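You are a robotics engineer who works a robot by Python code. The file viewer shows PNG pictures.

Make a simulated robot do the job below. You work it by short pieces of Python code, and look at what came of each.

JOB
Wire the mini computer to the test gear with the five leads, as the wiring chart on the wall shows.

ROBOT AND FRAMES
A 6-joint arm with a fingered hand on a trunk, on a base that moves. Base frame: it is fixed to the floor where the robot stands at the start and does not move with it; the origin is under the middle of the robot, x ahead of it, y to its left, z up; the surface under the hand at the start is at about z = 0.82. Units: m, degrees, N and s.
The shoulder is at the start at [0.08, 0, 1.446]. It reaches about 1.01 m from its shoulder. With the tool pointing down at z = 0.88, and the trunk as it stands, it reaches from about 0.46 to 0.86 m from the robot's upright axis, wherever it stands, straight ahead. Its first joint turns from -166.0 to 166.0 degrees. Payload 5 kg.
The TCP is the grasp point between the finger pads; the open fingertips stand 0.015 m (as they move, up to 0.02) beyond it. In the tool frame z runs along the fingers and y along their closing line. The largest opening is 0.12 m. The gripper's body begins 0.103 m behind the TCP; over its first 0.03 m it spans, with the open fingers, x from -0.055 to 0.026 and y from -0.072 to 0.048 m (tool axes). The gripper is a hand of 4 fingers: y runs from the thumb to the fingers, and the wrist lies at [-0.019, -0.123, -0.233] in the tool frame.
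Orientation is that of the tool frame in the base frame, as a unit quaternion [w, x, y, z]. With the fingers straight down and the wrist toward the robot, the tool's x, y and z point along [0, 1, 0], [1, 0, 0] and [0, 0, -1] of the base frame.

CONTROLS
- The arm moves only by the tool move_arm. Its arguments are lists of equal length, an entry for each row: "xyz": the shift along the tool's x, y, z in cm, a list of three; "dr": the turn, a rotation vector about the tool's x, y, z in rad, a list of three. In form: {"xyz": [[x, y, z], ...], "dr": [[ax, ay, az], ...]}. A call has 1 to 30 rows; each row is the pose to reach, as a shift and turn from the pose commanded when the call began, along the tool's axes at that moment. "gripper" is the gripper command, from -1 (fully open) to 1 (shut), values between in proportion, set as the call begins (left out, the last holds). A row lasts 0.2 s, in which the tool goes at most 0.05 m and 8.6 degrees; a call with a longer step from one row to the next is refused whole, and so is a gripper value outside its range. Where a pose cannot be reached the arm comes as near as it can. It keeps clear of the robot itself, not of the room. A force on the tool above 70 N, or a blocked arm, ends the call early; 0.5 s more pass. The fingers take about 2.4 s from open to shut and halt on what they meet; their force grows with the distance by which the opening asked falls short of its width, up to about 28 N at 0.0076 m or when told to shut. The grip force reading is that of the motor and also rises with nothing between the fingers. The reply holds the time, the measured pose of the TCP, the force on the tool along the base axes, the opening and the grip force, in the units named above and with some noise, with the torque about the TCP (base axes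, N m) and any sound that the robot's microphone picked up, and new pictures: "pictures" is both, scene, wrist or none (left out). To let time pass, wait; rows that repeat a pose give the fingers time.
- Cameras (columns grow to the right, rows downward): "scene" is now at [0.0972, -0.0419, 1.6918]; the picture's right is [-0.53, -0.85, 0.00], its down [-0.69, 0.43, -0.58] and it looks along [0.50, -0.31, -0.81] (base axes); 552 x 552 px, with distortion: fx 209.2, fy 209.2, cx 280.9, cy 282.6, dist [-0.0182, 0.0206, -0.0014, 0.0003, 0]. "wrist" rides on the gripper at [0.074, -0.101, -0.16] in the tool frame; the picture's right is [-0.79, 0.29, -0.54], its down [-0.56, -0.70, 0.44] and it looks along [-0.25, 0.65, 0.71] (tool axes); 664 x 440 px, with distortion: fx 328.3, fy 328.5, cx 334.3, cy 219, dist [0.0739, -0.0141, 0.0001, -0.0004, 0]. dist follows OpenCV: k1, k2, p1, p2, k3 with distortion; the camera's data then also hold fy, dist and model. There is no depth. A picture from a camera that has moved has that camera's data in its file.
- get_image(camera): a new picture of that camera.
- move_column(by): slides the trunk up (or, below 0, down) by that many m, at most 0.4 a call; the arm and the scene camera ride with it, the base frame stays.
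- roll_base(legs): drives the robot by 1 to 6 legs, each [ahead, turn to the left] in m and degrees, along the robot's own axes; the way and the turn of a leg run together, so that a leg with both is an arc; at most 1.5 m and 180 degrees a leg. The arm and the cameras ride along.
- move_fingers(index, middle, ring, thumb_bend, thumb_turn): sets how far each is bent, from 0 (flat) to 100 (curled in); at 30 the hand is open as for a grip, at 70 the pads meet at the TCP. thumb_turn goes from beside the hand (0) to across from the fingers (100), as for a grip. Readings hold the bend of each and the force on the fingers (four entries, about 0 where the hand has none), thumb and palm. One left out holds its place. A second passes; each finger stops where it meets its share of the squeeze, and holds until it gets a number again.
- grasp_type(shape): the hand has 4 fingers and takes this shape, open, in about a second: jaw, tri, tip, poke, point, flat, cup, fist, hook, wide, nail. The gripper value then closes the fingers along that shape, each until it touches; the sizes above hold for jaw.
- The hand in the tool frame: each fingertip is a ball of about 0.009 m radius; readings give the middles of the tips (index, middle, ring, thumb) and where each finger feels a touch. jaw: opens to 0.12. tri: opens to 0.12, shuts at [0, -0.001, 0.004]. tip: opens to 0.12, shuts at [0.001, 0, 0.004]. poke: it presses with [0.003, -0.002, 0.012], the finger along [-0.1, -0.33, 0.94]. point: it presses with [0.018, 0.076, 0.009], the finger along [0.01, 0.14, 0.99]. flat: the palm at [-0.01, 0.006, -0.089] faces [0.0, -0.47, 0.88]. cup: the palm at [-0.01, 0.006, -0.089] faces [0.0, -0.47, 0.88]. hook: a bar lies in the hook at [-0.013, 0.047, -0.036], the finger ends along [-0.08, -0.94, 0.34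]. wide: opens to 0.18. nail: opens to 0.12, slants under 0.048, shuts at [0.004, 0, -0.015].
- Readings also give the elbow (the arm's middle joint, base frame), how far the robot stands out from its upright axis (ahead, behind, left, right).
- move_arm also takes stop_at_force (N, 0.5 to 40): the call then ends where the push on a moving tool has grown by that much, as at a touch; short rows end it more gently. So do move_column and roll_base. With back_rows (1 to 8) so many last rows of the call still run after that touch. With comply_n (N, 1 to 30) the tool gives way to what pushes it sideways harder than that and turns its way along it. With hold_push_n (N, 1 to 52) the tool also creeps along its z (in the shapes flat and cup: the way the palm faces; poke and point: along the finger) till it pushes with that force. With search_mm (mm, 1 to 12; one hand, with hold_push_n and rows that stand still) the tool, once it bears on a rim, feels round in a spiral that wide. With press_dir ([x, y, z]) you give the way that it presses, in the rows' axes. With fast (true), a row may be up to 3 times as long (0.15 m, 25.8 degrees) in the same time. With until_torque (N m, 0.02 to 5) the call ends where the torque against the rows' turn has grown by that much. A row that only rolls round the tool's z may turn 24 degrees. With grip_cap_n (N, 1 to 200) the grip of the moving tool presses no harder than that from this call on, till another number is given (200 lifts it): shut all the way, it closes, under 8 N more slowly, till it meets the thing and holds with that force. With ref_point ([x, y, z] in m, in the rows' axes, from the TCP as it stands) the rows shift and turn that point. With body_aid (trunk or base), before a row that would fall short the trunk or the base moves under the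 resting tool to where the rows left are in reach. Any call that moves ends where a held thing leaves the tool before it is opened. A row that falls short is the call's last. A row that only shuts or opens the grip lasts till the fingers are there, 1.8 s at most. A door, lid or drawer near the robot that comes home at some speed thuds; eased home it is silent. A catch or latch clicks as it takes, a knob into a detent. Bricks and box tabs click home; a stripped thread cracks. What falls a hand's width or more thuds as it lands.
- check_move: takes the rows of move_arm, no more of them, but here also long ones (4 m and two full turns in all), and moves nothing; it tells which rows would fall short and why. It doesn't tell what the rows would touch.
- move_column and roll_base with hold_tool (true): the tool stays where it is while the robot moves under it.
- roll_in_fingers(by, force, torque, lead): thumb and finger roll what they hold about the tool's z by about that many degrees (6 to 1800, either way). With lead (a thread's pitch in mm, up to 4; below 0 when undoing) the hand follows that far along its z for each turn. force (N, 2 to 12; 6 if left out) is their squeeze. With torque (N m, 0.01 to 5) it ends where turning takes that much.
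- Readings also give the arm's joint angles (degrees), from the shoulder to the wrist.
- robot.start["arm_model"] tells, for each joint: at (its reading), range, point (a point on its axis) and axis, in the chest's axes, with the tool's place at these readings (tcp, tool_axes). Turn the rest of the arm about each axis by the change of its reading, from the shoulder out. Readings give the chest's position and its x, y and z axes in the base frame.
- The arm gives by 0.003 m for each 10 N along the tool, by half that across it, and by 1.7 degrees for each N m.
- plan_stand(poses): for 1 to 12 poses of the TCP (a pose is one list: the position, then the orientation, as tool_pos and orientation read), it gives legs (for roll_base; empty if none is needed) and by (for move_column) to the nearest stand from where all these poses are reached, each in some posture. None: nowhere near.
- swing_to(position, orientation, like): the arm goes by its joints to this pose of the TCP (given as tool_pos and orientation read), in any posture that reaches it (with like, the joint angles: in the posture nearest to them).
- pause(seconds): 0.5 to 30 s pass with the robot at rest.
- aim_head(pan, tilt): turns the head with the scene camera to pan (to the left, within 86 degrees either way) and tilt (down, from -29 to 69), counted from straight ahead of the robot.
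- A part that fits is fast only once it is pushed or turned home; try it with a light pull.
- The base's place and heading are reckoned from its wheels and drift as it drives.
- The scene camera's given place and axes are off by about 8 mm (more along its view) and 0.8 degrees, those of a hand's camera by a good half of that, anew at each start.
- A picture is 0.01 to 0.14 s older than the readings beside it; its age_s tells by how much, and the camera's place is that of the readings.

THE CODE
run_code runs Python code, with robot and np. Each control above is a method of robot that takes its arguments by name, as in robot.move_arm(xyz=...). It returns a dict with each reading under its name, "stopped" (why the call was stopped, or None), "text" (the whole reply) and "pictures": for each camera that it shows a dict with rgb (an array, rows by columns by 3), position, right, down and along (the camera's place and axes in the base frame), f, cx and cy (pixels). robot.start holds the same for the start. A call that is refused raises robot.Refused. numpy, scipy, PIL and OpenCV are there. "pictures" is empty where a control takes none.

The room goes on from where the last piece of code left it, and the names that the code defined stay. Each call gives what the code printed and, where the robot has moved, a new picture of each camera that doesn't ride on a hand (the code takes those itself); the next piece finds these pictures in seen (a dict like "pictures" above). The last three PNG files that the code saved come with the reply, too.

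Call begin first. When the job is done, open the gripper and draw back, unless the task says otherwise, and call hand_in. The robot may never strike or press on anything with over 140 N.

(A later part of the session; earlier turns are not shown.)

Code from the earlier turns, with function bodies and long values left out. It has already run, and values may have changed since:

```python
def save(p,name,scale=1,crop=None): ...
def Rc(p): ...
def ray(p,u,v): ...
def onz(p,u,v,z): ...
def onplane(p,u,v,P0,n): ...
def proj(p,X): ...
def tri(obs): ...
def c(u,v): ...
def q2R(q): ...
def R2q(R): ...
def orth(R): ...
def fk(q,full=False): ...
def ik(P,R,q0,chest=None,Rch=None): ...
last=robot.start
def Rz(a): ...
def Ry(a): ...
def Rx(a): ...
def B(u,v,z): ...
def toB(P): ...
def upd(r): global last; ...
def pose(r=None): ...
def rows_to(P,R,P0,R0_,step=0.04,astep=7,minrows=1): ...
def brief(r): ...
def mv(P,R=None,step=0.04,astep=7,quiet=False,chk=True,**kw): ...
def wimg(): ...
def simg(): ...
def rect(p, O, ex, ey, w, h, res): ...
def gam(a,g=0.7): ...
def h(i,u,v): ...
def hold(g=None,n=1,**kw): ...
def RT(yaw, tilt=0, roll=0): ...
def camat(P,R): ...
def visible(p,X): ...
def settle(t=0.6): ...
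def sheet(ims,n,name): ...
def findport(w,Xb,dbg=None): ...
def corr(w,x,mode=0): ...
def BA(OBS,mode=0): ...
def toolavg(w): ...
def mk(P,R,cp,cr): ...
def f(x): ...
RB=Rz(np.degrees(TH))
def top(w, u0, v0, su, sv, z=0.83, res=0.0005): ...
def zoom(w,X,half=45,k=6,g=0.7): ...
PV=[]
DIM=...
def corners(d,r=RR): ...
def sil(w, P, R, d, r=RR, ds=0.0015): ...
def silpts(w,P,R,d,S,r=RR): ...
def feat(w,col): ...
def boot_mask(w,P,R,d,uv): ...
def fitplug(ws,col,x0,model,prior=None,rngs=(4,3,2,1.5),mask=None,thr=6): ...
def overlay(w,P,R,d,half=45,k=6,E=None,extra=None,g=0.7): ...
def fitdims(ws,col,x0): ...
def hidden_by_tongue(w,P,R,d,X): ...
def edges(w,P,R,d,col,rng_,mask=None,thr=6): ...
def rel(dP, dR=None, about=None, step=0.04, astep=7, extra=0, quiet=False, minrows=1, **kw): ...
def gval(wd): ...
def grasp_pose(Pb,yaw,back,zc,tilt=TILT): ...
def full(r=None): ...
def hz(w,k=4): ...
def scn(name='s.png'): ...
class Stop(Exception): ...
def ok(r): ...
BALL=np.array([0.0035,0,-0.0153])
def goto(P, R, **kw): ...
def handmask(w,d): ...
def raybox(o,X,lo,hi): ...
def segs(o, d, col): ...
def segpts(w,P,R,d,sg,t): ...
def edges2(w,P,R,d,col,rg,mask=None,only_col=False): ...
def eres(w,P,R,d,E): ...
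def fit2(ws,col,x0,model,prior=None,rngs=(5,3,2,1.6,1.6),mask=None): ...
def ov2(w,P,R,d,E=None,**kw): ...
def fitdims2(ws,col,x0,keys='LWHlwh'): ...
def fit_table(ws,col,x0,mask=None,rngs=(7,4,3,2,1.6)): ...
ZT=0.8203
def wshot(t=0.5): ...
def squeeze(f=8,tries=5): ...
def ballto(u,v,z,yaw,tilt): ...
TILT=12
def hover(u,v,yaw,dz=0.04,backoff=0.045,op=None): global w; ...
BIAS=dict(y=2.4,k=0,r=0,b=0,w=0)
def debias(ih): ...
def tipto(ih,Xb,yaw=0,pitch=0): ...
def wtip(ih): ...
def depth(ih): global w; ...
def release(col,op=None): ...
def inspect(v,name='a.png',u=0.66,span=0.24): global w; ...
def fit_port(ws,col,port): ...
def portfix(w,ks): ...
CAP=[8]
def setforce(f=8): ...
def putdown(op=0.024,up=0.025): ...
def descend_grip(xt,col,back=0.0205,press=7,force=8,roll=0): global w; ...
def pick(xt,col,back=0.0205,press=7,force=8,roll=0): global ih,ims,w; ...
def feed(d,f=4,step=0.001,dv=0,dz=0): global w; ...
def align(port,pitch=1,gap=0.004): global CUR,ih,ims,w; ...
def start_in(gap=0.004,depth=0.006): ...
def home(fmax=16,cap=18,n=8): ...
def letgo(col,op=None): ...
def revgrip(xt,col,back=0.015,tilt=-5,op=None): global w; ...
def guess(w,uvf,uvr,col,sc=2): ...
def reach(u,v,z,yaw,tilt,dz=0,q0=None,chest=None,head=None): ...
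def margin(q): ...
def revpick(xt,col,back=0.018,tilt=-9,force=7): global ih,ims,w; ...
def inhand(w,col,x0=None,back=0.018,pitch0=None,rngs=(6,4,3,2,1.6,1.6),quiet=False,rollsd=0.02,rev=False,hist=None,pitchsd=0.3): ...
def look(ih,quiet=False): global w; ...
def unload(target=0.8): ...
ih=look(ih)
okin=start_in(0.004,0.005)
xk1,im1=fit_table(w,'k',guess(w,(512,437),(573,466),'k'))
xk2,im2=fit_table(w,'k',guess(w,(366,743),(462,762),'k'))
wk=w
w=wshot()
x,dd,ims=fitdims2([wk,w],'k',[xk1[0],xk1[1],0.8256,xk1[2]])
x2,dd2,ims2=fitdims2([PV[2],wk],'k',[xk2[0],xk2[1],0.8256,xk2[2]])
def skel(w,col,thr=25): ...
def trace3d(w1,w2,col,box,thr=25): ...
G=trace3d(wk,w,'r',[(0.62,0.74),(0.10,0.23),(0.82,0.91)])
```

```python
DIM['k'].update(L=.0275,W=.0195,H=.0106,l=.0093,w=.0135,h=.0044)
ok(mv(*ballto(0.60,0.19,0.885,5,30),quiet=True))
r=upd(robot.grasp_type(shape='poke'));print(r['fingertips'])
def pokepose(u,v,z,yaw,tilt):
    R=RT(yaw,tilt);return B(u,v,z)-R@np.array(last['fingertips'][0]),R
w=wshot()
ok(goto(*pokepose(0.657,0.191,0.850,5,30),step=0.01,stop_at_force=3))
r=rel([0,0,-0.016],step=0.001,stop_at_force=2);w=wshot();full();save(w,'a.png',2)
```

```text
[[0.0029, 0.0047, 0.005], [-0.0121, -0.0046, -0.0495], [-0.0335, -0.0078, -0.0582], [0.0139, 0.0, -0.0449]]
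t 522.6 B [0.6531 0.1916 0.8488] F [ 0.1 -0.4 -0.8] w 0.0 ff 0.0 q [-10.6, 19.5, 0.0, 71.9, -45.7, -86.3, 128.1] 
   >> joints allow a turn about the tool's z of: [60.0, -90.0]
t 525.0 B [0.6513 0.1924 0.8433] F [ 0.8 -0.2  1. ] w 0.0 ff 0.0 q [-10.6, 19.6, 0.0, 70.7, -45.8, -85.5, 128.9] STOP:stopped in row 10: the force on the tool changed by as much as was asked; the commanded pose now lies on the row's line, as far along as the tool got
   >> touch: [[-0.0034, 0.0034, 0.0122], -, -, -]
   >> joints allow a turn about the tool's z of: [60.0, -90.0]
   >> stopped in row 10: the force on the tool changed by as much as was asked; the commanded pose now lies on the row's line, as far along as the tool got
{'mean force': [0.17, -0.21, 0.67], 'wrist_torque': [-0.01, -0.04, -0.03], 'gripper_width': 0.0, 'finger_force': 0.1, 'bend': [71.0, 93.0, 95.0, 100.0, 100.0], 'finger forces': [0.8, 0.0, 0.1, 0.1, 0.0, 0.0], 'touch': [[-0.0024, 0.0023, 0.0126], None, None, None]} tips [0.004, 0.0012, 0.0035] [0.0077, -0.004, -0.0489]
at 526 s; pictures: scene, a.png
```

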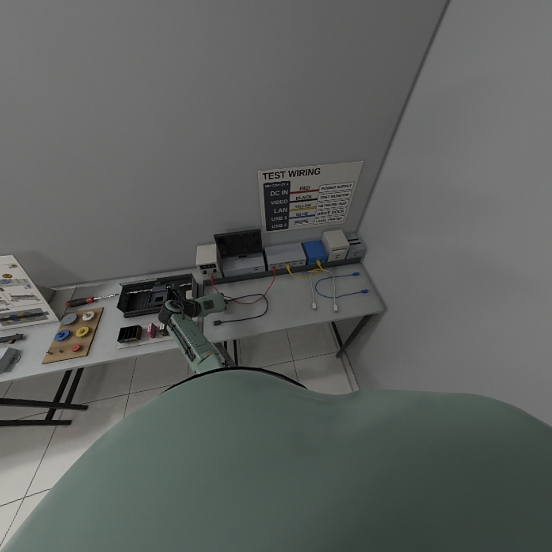

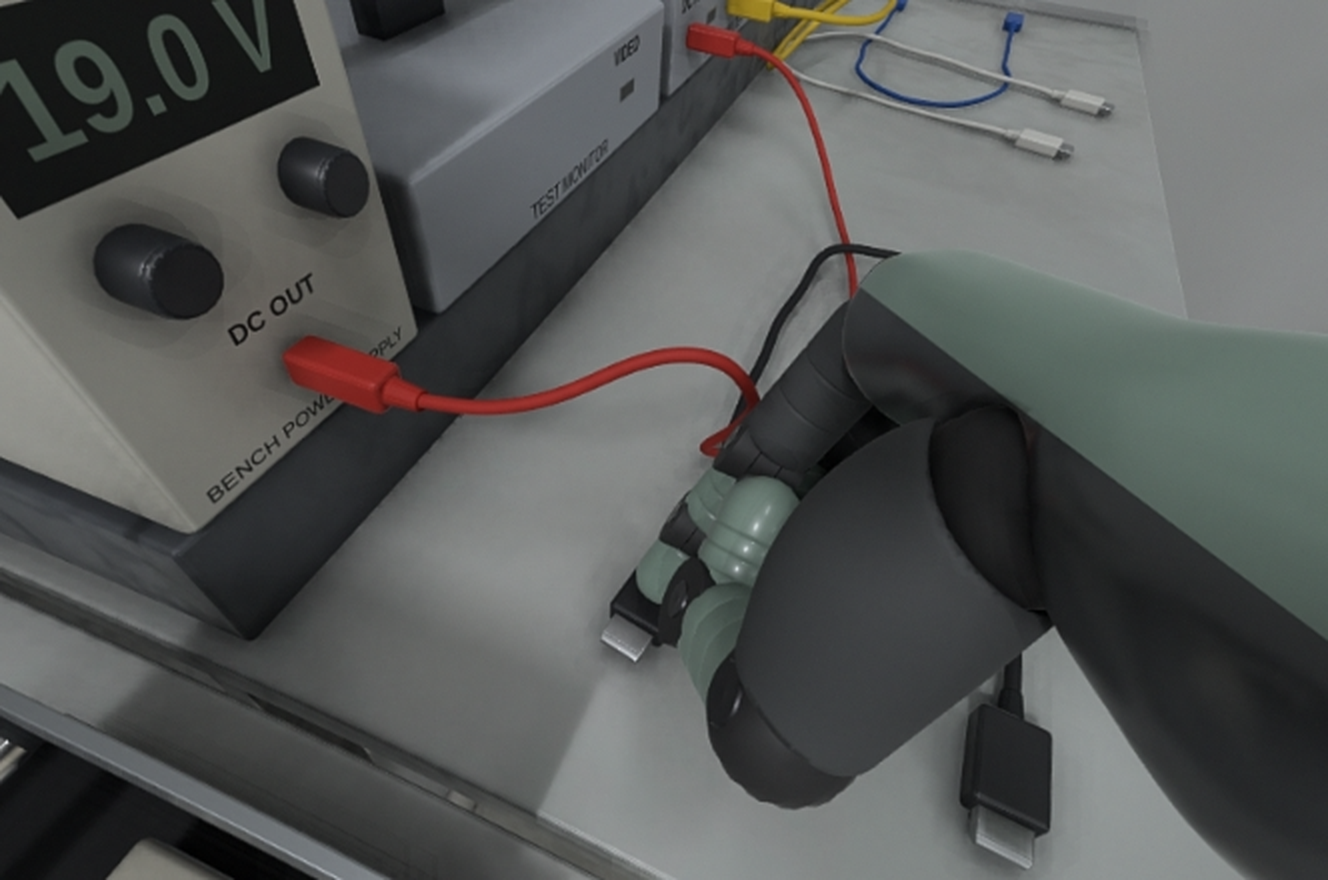

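```python
dn=lambda:(pose()[1].T@[0,0,-1]).tolist()
r=rel(B(-0.057,-0.028,0),step=0.004,hold_push_n=2.5,press_dir=dn());full()
ok(rel([0,0,0.035],step=0.012,quiet=True))
ok(mv(*ballto(0.57,0.13,0.885,70,12),quiet=True));upd(robot.grasp_type(shape='nail'));hold(gval(0.031),3)
w=wshot();save(w,'a.png',2)
```

```text
t 529.3 B [0.5943 0.1637 0.8319] F [ 0.9 -0.2  2.9] w 0.0 ff 0.1 q [-11.5, 10.0, 0.0, 82.2, -45.8, -87.4, 128.2] 
   >> touch: [[-0.0032, 0.0035, 0.013], -, -, -]
   >> joints allow a turn about the tool's z of: [60.0, -80.0]
{'wrist_torque': [0.0, -0.02, 0.01], 'gripper_width': 0.0, 'finger_force': 0.1, 'bend': [71.0, 93.0, 95.0, 100.0, 100.0], 'finger forces': [2.4, 0.0, 0.1, 0.0, 0.0, 0.1], 'touch': [[-0.0032, 0.0035, 0.013], None, None, None]} tips [0.0036, -0.0018, 0.0029] [0.0076, -0.0051, -0.0483]
at 537 s; pictures: scene, a.png
```

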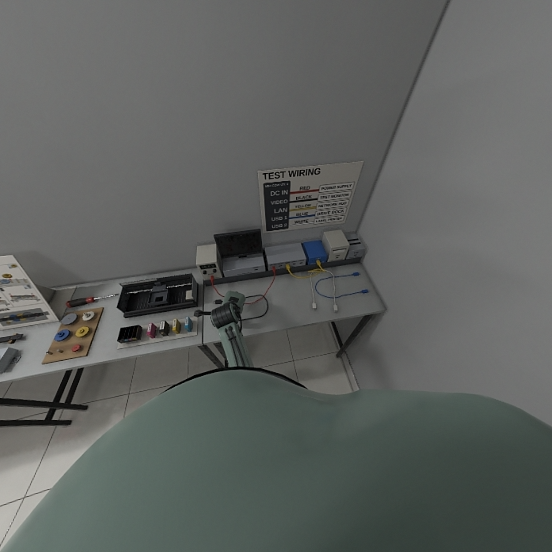

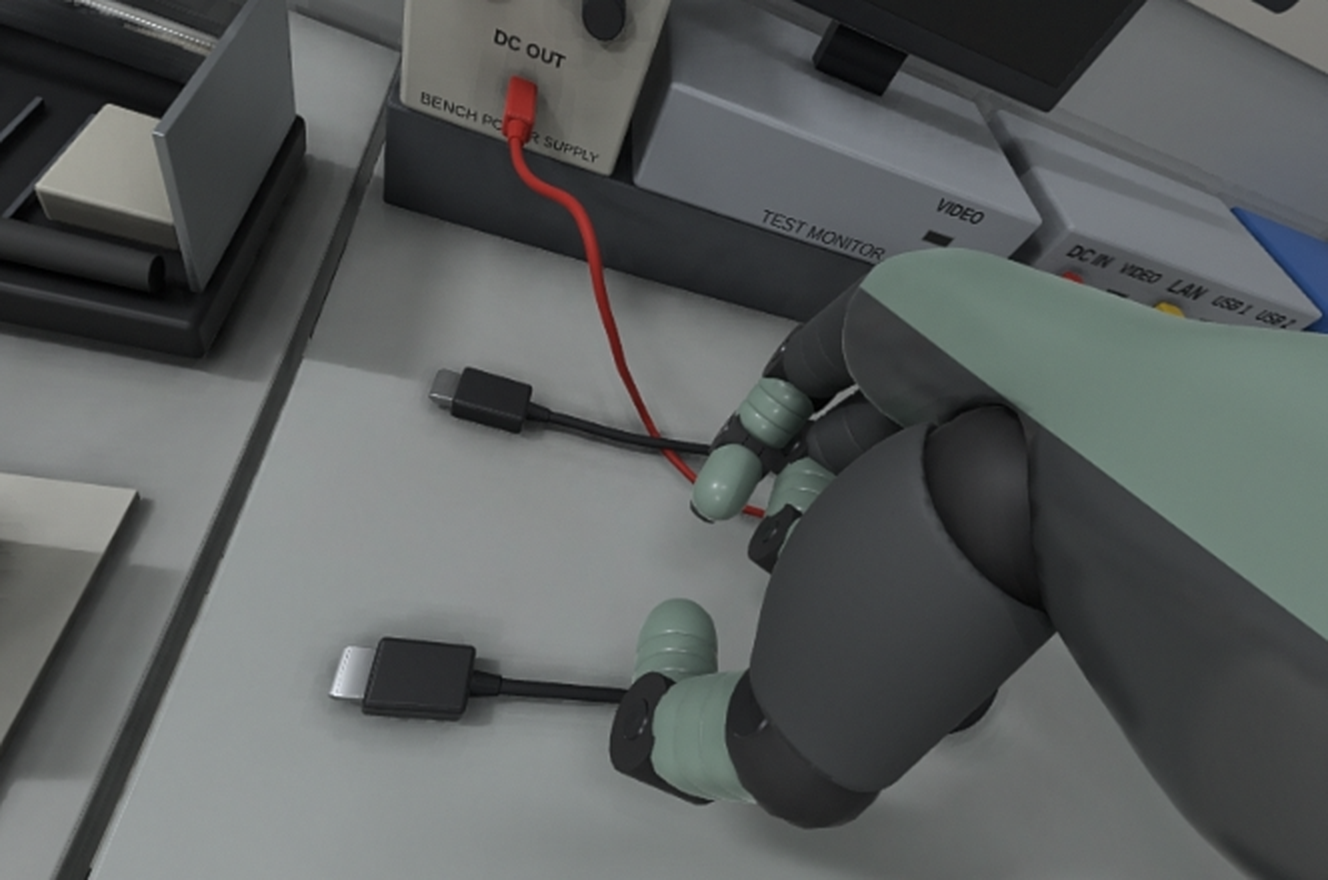

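```python
xk1,im1=fit_table(w,'k',guess(w,(460,387),(528,403),'k'))
ok(mv(*ballto(0.61,0.20,0.88,-15,28),quiet=True));upd(robot.grasp_type(shape='poke'));hold(None,5);w=wshot();print(last['fingertips'][0])
ok(goto(*pokepose(xk1[0]+0.024,0.190,0.850,-15,28),step=0.01,stop_at_force=3))
r=rel([0,0,-0.024],step=0.0015,stop_at_force=2);w=wshot();full();save(w,'a.png',2)
print(toB(w['P']+w['R']@last['fingertips'][0]))
```

```text
table fit k [0.6599 0.2038] 83.4 pitch -1.2 (130, 0.8)
[0.0038, 0.0019, 0.0039]
t 546.4 B [0.679  0.1942 0.8517] F [ 0.4  0.5 -0.3] w 0.0001 ff 0.0 q [-10.0, 37.0, 0.0, 43.7, -43.3, -93.9, 148.4] 
   >> joints allow a turn about the tool's z of: [30.0, -120.0]
t 550.1 B [0.6791 0.1923 0.8337] F [ 0.5 -0.1  0.6] w 0.0001 ff 0.1 q [-9.9, 38.5, 0.0, 37.4, -43.2, -90.4, 151.6] STOP:stopped in row 16: the force on the tool changed by as much as was asked; the commanded pose now lies on the row's line, as far along as the tool got
   >> touch: [[-0.0033, 0.0029, 0.0131], -, -, -]
   >> joints allow a turn about the tool's z of: [20.0, -120.0]
   >> stopped in row 16: the force on the tool changed by as much as was asked; the commanded pose now lies on the row's line, as far along as the tool got
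{'mean force': [-0.05, -0.26, 0.95], 'wrist_torque': [0.03, 0.03, -0.01], 'gripper_width': 0.0001, 'finger_force': 0.1, 'bend': [71.0, 93.0, 95.0, 100.0, 100.0], 'finger forces': [0.9, 0.1, 0.1, 0.0, 0.0, 0.0], 'touch': [[-0.0033, 0.0028, 0.0123], None, None, None]} tips [0.0036, 0.0002, 0.0036] [0.0069, -0.0032, -0.0483]
[0.6829 0.1902 0.8315]
at 551 s; pictures: scene, a.png
```

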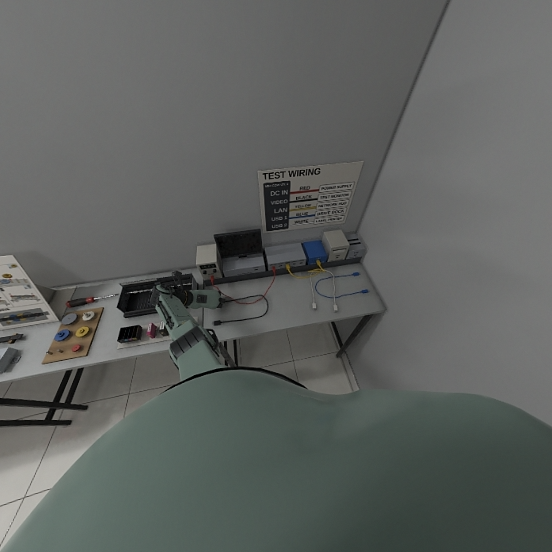

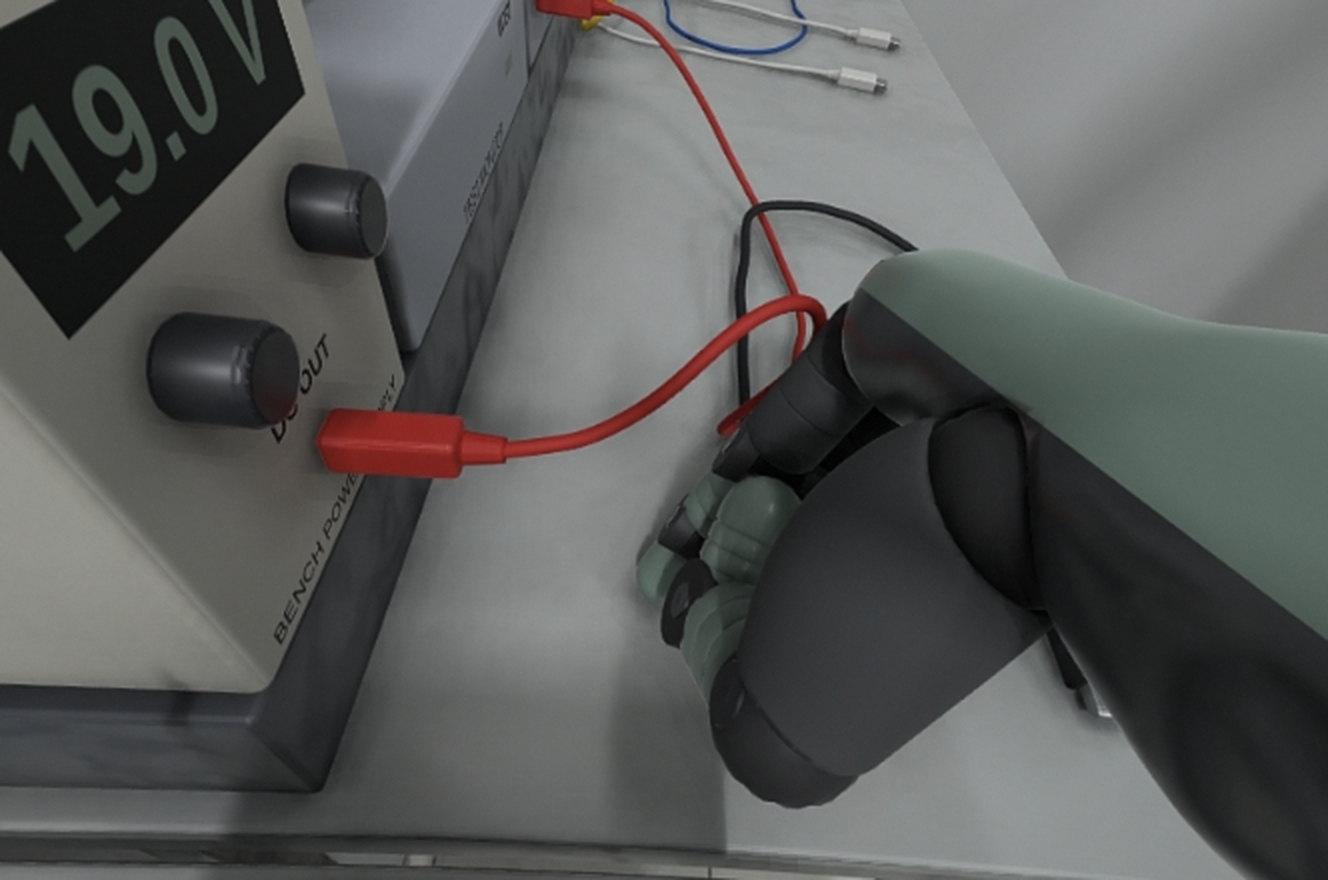

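```python
r=rel(B(-0.068,-0.016,0.0003),step=0.004,stop_at_force=5);full()
ok(rel(B(0.004,0,0.035),step=0.012,quiet=True))
ok(mv(*ballto(0.57,0.12,0.885,75,12),quiet=True));upd(robot.grasp_type(shape='nail'));hold(gval(0.031),3)
w=wshot();save(w,'a.png',2)
```

```text
t 554.7 B [0.6124 0.1752 0.8326] F [-0.1  0.1  0.1] w 0.0001 ff 0.1 q [-12.2, 24.1, 0.0, 62.5, -43.3, -99.7, 145.9] 
   >> joints allow a turn about the tool's z of: [30.0, -120.0]
{'wrist_torque': [0.0, 0.02, 0.02], 'gripper_width': 0.0001, 'finger_force': 0.1, 'bend': [71.0, 93.0, 95.0, 100.0, 100.0], 'finger forces': [0.1, 0.0, 0.1, 0.0, 0.0, 0.0]} tips [0.0041, 0.0003, 0.0031] [0.0068, -0.0028, -0.0488]
at 563 s; pictures: scene, a.png
```

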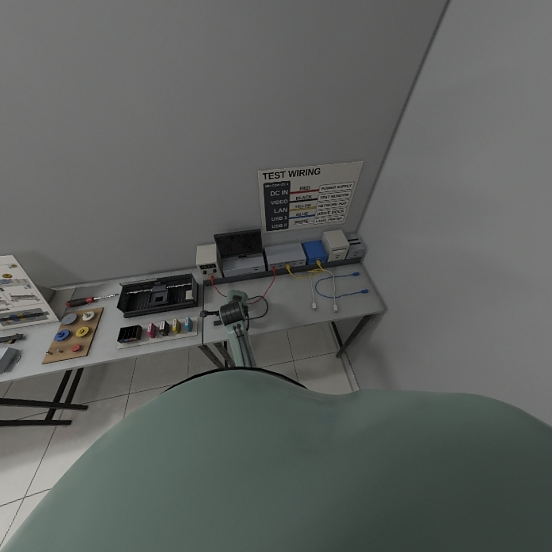

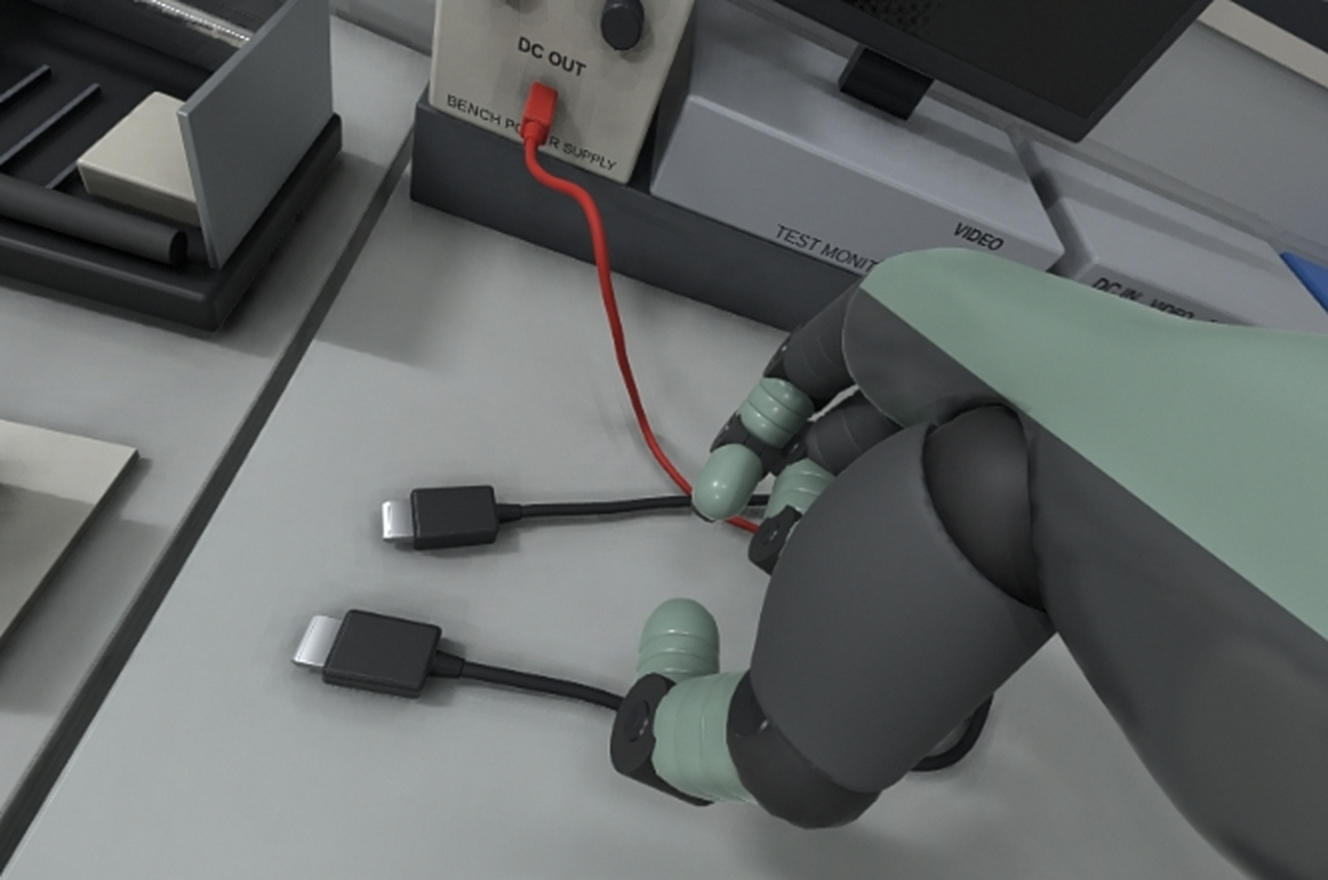

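```python
xt,im=fit_table(w,'k',guess(w,(413,516),(495,513),'k'))
hover(xt[0],xt[1],xt[2],op=0.030)
xt,im=fit_table(w,'k',xt,mask=handmask(w,None))
pick(xt,'k',back=0.0205,press=5);sheet([im]+ims,2,'a.png');save(w,'b.png',2)
```

```text
table fit k [0.5948 0.2026] 109.7 pitch -0.2 (166, 0.71)
table fit k [0.5964 0.2026] 115.2 pitch 0.3 (98, 1.67)
{'mean force': [-0.02, -0.73, 4.33], 'wrist_torque': [-0.02, 0.05, 0.01], 'gripper_width': 0.0302, 'finger_force': 0.0, 'bend': [71.0, 93.0, 95.0, 48.0, 100.0], 'finger forces': [0.9, 0.0, 0.0, 0.0, 3.3, 0.0], 'touch': [[-0.0023, 0.018, -0.0065], None, None, [-0.0011, -0.0199, -0.0065]]} tips [0.0026, 0.0241, -0.0149] [0.0026, -0.0243, -0.0167]
ball at [0.6043 0.1837 0.8291]
{'mean force': [-0.53, -0.27, 4.52], 'wrist_torque': [-0.02, 0.03, -0.02], 'gripper_width': 0.0, 'finger_force': 5.2, 'bend': [76.0, 97.0, 98.0, 48.0, 100.0], 'finger forces': [3.7, 0.1, 0.1, 0.1, 5.8, 0.0], 'touch': [[0.0055, 0.0014, -0.0094], None, None, [0.0008, -0.0053, -0.0087]]} tips [0.0062, 0.0056, -0.0139] [0.0035, -0.0133, -0.0171]
ball at [0.6035 0.184  0.8289]
in hand [ 8.9  8.5 12.4] ypr [26.9 57.2 -4.1] e 8.0 sc -0.099 sd [0.2 0.6 0.6] (66, 2.43) | world mid [0.6065 0.1975 0.803 ] tip [0.5902 0.2004 0.8278] ypr [170.1  56.3 -53.9]
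   on bench: debiased tip z 0.8278 should be 0.8256
cap 18.2 force 4.9
in hand [18.7 -0.6  6.8] ypr [13.7 87.6 12.5] e 9.0 sc 0.17 sd [ 5.7 11.2  5.6] (43, 3.56) | world mid [0.5963 0.2009 0.8202] tip [0.592  0.1937 0.8487] ypr [-120.8   73.5 -112.7]
{'mean force': [0.05, -0.08, -0.18], 'wrist_torque': [0.02, 0.0, -0.03], 'gripper_width': 0.0, 'finger_force': 5.5, 'bend': [76.0, 98.0, 99.0, 48.0, 100.0], 'finger forces': [2.4, 0.0, 0.1, 0.0, 2.5, 0.1], 'touch': [[0.0055, -0.0011, -0.0122], None, None, [0.0049, -0.0061, -0.0118]]} tips [0.0062, 0.0056, -0.0139] [0.0029, -0.0127, -0.0175]
at 579 s; pictures: scene, a.png, b.png
```

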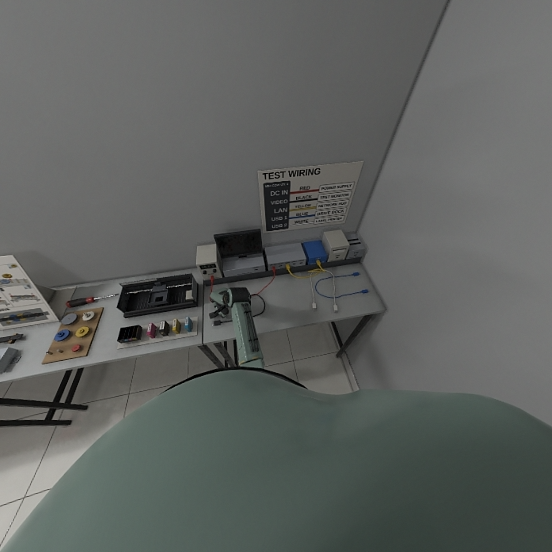

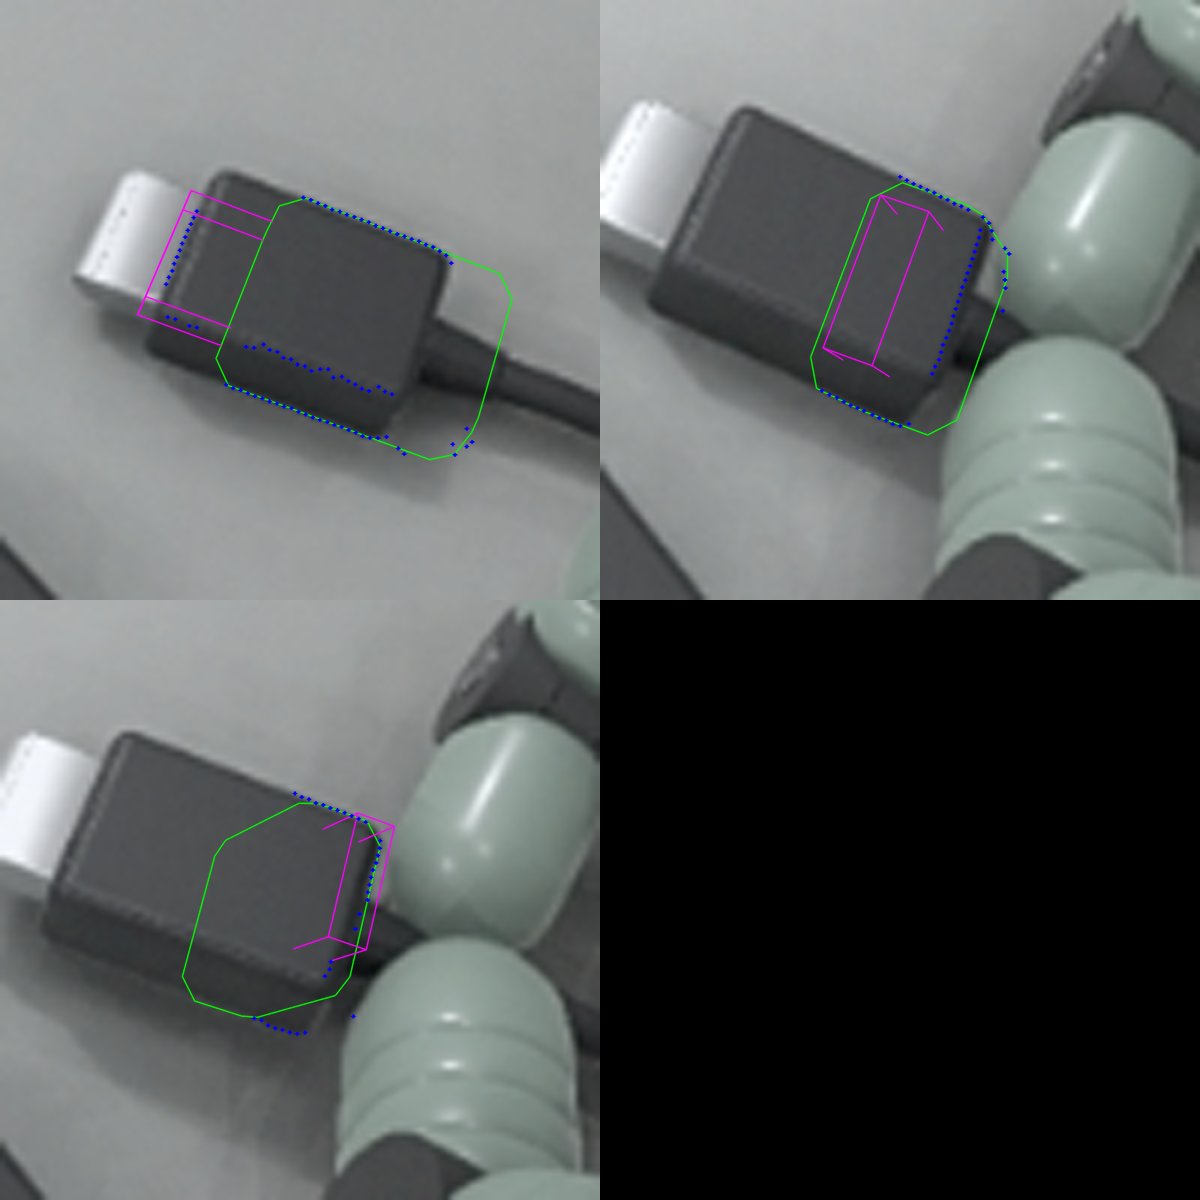

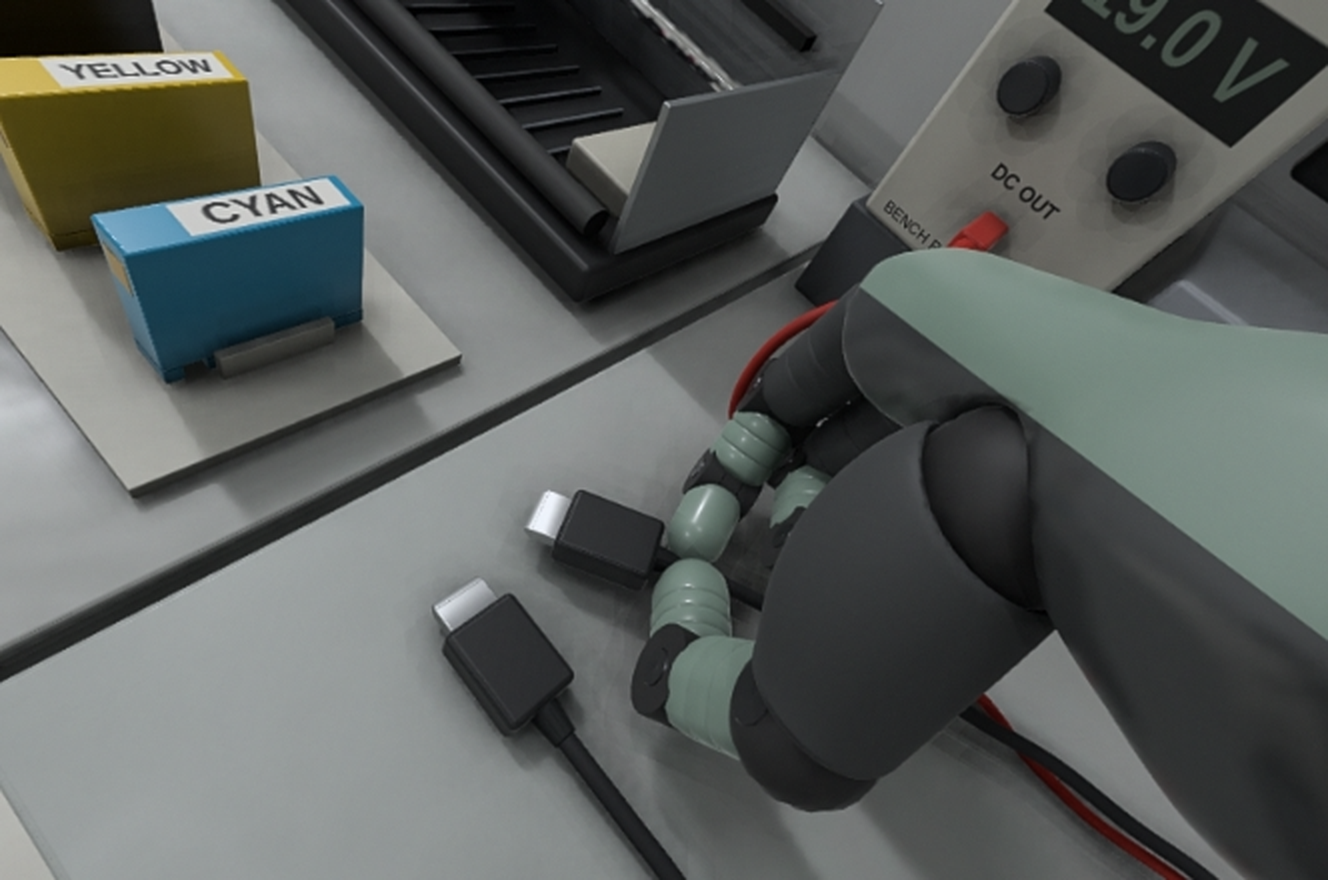

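```python
ok(mv(*ballto(0.588,0.150,0.836,108,12),step=0.008,stop_at_force=3,quiet=True))
putdown(0.030,0.02)
ok(rel(B(-0.012,-0.008,0.008),quiet=True));w=wshot();save(w,'a.png',2)
```

```text
at 587 s; pictures: scene, a.png
```

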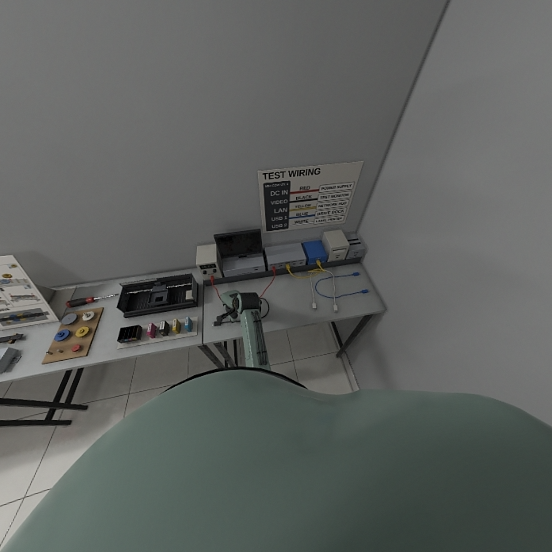

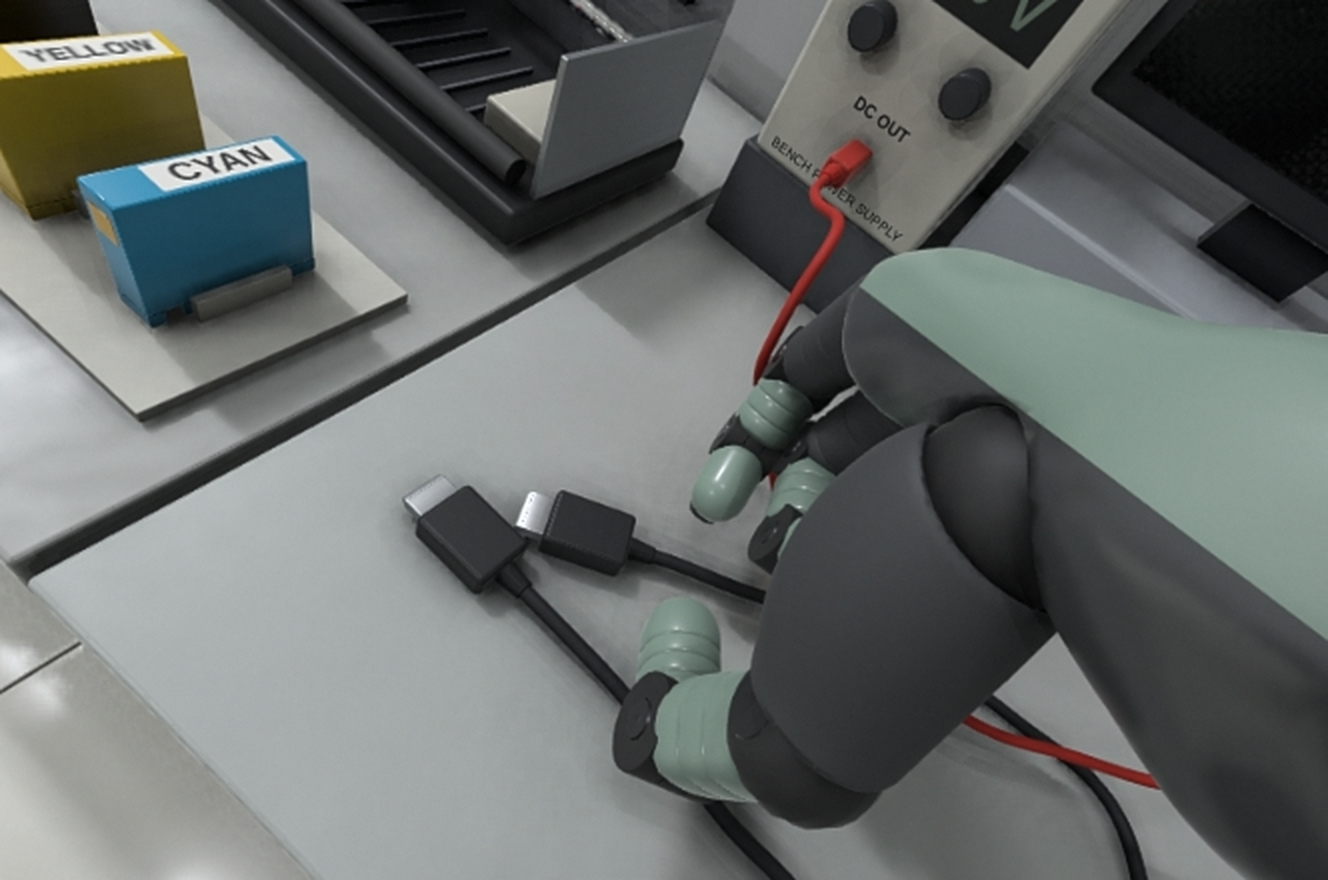

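```python
xk1,im1=fit_table(w,'k',guess(w,(550,515),(628,541),'k'));xk2,im2=fit_table(w,'k',guess(w,(445,505),(503,562),'k'))
for uv in [(560,630),(620,695),(690,565),(750,595)]: print(toB(onz(w,uv[0]/2,uv[1]/2,0.823)))
```

```text
table fit k [0.5677 0.1855] 116.1 pitch -0.3 (160, 0.94)
table fit k [0.5463 0.2103] 88.0 pitch -0.2 (159, 0.61)
[0.545 0.158 0.823]
[0.5433 0.1324 0.823 ]
[0.593  0.1406 0.823 ]
[0.6005 0.1183 0.823 ]
at 587 s; pictures: none, as the robot has not moved
```

```python
ok(mv(*ballto(0.56,0.14,0.885,60,10),quiet=True));upd(robot.grasp_type(shape='poke'));hold(None,5);w=wshot()
ok(goto(*pokepose(0.565,0.146,0.845,60,8),step=0.01,stop_at_force=3,quiet=True))
r=rel([0,0,-0.02],step=0.0015,stop_at_force=2,quiet=True);w=wshot();full();print(toB(w['P']+w['R']@last['fingertips'][0]))
r=rel(B(-0.042,0.004,0),step=0.004,hold_push_n=1.2,press_dir=dn(),quiet=True);full()
ok(rel(B(0.005,0,0.04),step=0.012,quiet=True))
upd(robot.grasp_type(shape='nail'));hold(gval(0.029),3)
ok(mv(*ballto(0.577,0.14,0.862,112,12),quiet=True));w=wshot();save(w,'a.png',2)
```

```text
{'mean force': [-0.03, 0.26, 1.1], 'wrist_torque': [0.02, 0.02, 0.04], 'gripper_width': 0.0, 'finger_force': 0.0, 'bend': [71.0, 93.0, 95.0, 100.0, 100.0], 'finger forces': [0.1, 0.0, 0.0, 0.0, 0.1, 0.0]} tips [0.0037, -0.0003, 0.0038] [0.008, -0.0039, -0.0493]
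[0.5657 0.1469 0.8302]
{'wrist_torque': [-0.01, 0.01, 0.01], 'gripper_width': 0.0, 'finger_force': 0.1, 'bend': [71.0, 93.0, 95.0, 100.0, 100.0], 'finger forces': [0.4, 0.1, 0.0, 0.0, 0.0, 0.0], 'touch': [[-0.0014, 0.0038, 0.013], None, None, None]} tips [0.0044, 0.0014, 0.0038] [0.008, -0.0039, -0.0493]
at 607 s; pictures: scene, a.png
```

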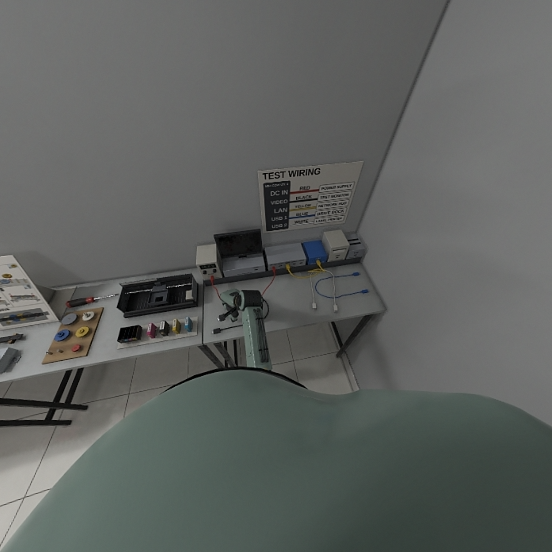

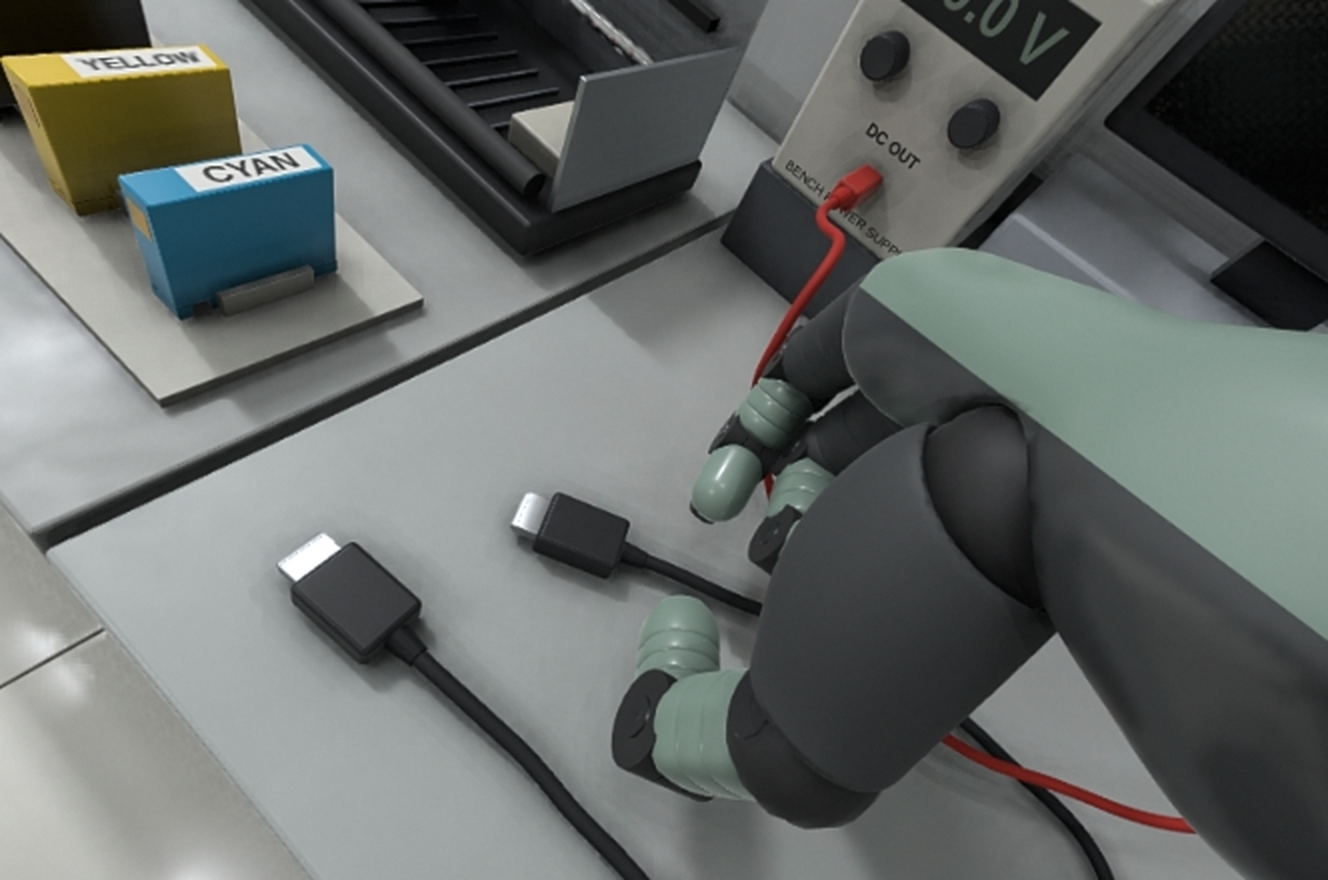

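```python
def descend_grip(xt,col,back=0.0205,press=5,force=8,roll=0):
    global w,imchk
    P,R=grasp_pose(xt[:2],xt[2],back,ZT+0.016,tilt=TILT)
    ok(goto(P+[0,0,0.016],R,step=0.015,quiet=True));ok(rel([0,0,-0.016],step=0.005,stop_at_force=3,quiet=True))
    w=wshot();x2,imchk=fit_table(w,col,xt,mask=handmask(w,None))
    P2,R2=grasp_pose(x2[:2],x2[2],back,ZT+0.016,tilt=TILT);d=P2-w['P'];d[2]=0
    if np.linalg.norm(d)>0.004 or abs(x2[2]-xt[2])>6: sheet([imchk],1,'chk.png');raise Stop(f'plug moved {toB(d)}')
    r=rel(d+[0,0,-0.004],step=0.002,stop_at_force=3,quiet=True)
    r=rel([0,0,-0.008],step=0.001,stop_at_force=3,quiet=True)
    hold(None,5,hold_push_n=press,press_dir=dn())
    w=wshot();full();print('ball at',toB(w['P']+w['R']@BALL))
    r=hold(1.0,6,grip_cap_n=force);w=wshot();full()
def pick(xt,col,back=0.0205,press=5,force=8,roll=0):
    global w,ih,ims,ihb
    CAP[0]=force
    descend_grip(xt,col,back,press,force,roll)
    ihb=ih=inhand(w,col,back=back);ims=[imchk,ih['im']];print('   on bench: debiased tip z',wtip(ih)[2].round(4),'should be',round(ZT+DIM[col]['H']/2,4))
    if last['gripper_width']<DIM[col]['W']-0.0075: sheet(ims,2,'chk.png');raise Stop('grip too narrow')
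    ok(rel([0,0,0.012],step=0.004,quiet=True));settle();setforce(force)
    w=wshot();ih=inhand(w,col,ih['x'],back=back);full();ims.append(ih['im'])
xt,im=fit_table(w,'k',guess(w,(546,519),(620,547),'k'))
pick(xt,'k',back=0.019,press=5);sheet(ims,2,'a.png')
```

```text
table fit k [0.5686 0.1859] 116.8 pitch 0.1 (155, 0.83)
table fit k [0.5679 0.1857] 117.0 pitch -0.2 (143, 0.78)
{'mean force': [-0.28, 0.2, 6.08], 'wrist_torque': [-0.01, 0.06, -0.01], 'gripper_width': 0.0294, 'finger_force': 0.0, 'bend': [71.0, 93.0, 95.0, 48.0, 100.0], 'finger forces': [1.7, 0.0, 0.0, 0.0, 4.5, 0.1], 'touch': [[-0.0021, 0.0186, -0.0061], None, None, [-0.002, -0.0202, -0.0075]]} tips [0.0049, 0.0236, -0.0153] [0.0026, -0.0253, -0.0174]
ball at [0.5759 0.1682 0.8295]
{'mean force': [-0.29, -0.21, 4.82], 'wrist_torque': [0.01, -0.02, -0.02], 'gripper_width': 0.016, 'finger_force': 7.6, 'bend': [73.0, 100.0, 100.0, 48.0, 100.0], 'finger forces': [8.3, 0.1, 0.0, 0.0, 9.1, 0.0], 'touch': [[0.0027, 0.0086, -0.0123], None, None, [0.0017, -0.0107, -0.0142]]} tips [0.0048, 0.0151, -0.015] [0.0025, -0.019, -0.0166]
in hand [  3.2  -1.8 -12. ] ypr [  2.8 -12.2   0.4] e 3.9 sc 0.005 sd [0.3 0.6 1. ] (108, 0.84) | world mid [0.5732 0.1677 0.8257] tip [0.5592 0.1923 0.8255] ypr [119.7  -0.3   0.5]
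   on bench: debiased tip z 0.8255 should be 0.8256
cap 18.2 force 8.2
in hand [  3.   -1.5 -11.1] ypr [  3.1 -11.6   1.1] e 3.4 sc 0.007 sd [0.3 0.6 1.1] (106, 0.73) | world mid [0.5747 0.1678 0.8347] tip [0.5605 0.1923 0.8348] ypr [120.    0.3   1.2]
{'mean force': [-0.07, -0.07, -0.12], 'wrist_torque': [-0.01, 0.01, 0.0], 'gripper_width': 0.0146, 'finger_force': 8.3, 'bend': [73.0, 100.0, 100.0, 48.0, 100.0], 'finger forces': [6.9, 0.1, 0.0, 0.1, 6.9, 0.0], 'touch': [[0.0039, 0.0088, -0.014], None, None, [0.0034, -0.0112, -0.0163]]} tips [0.0049, 0.0152, -0.0135] [0.0029, -0.0184, -0.0177]
at 620 s; pictures: scene, a.png
```

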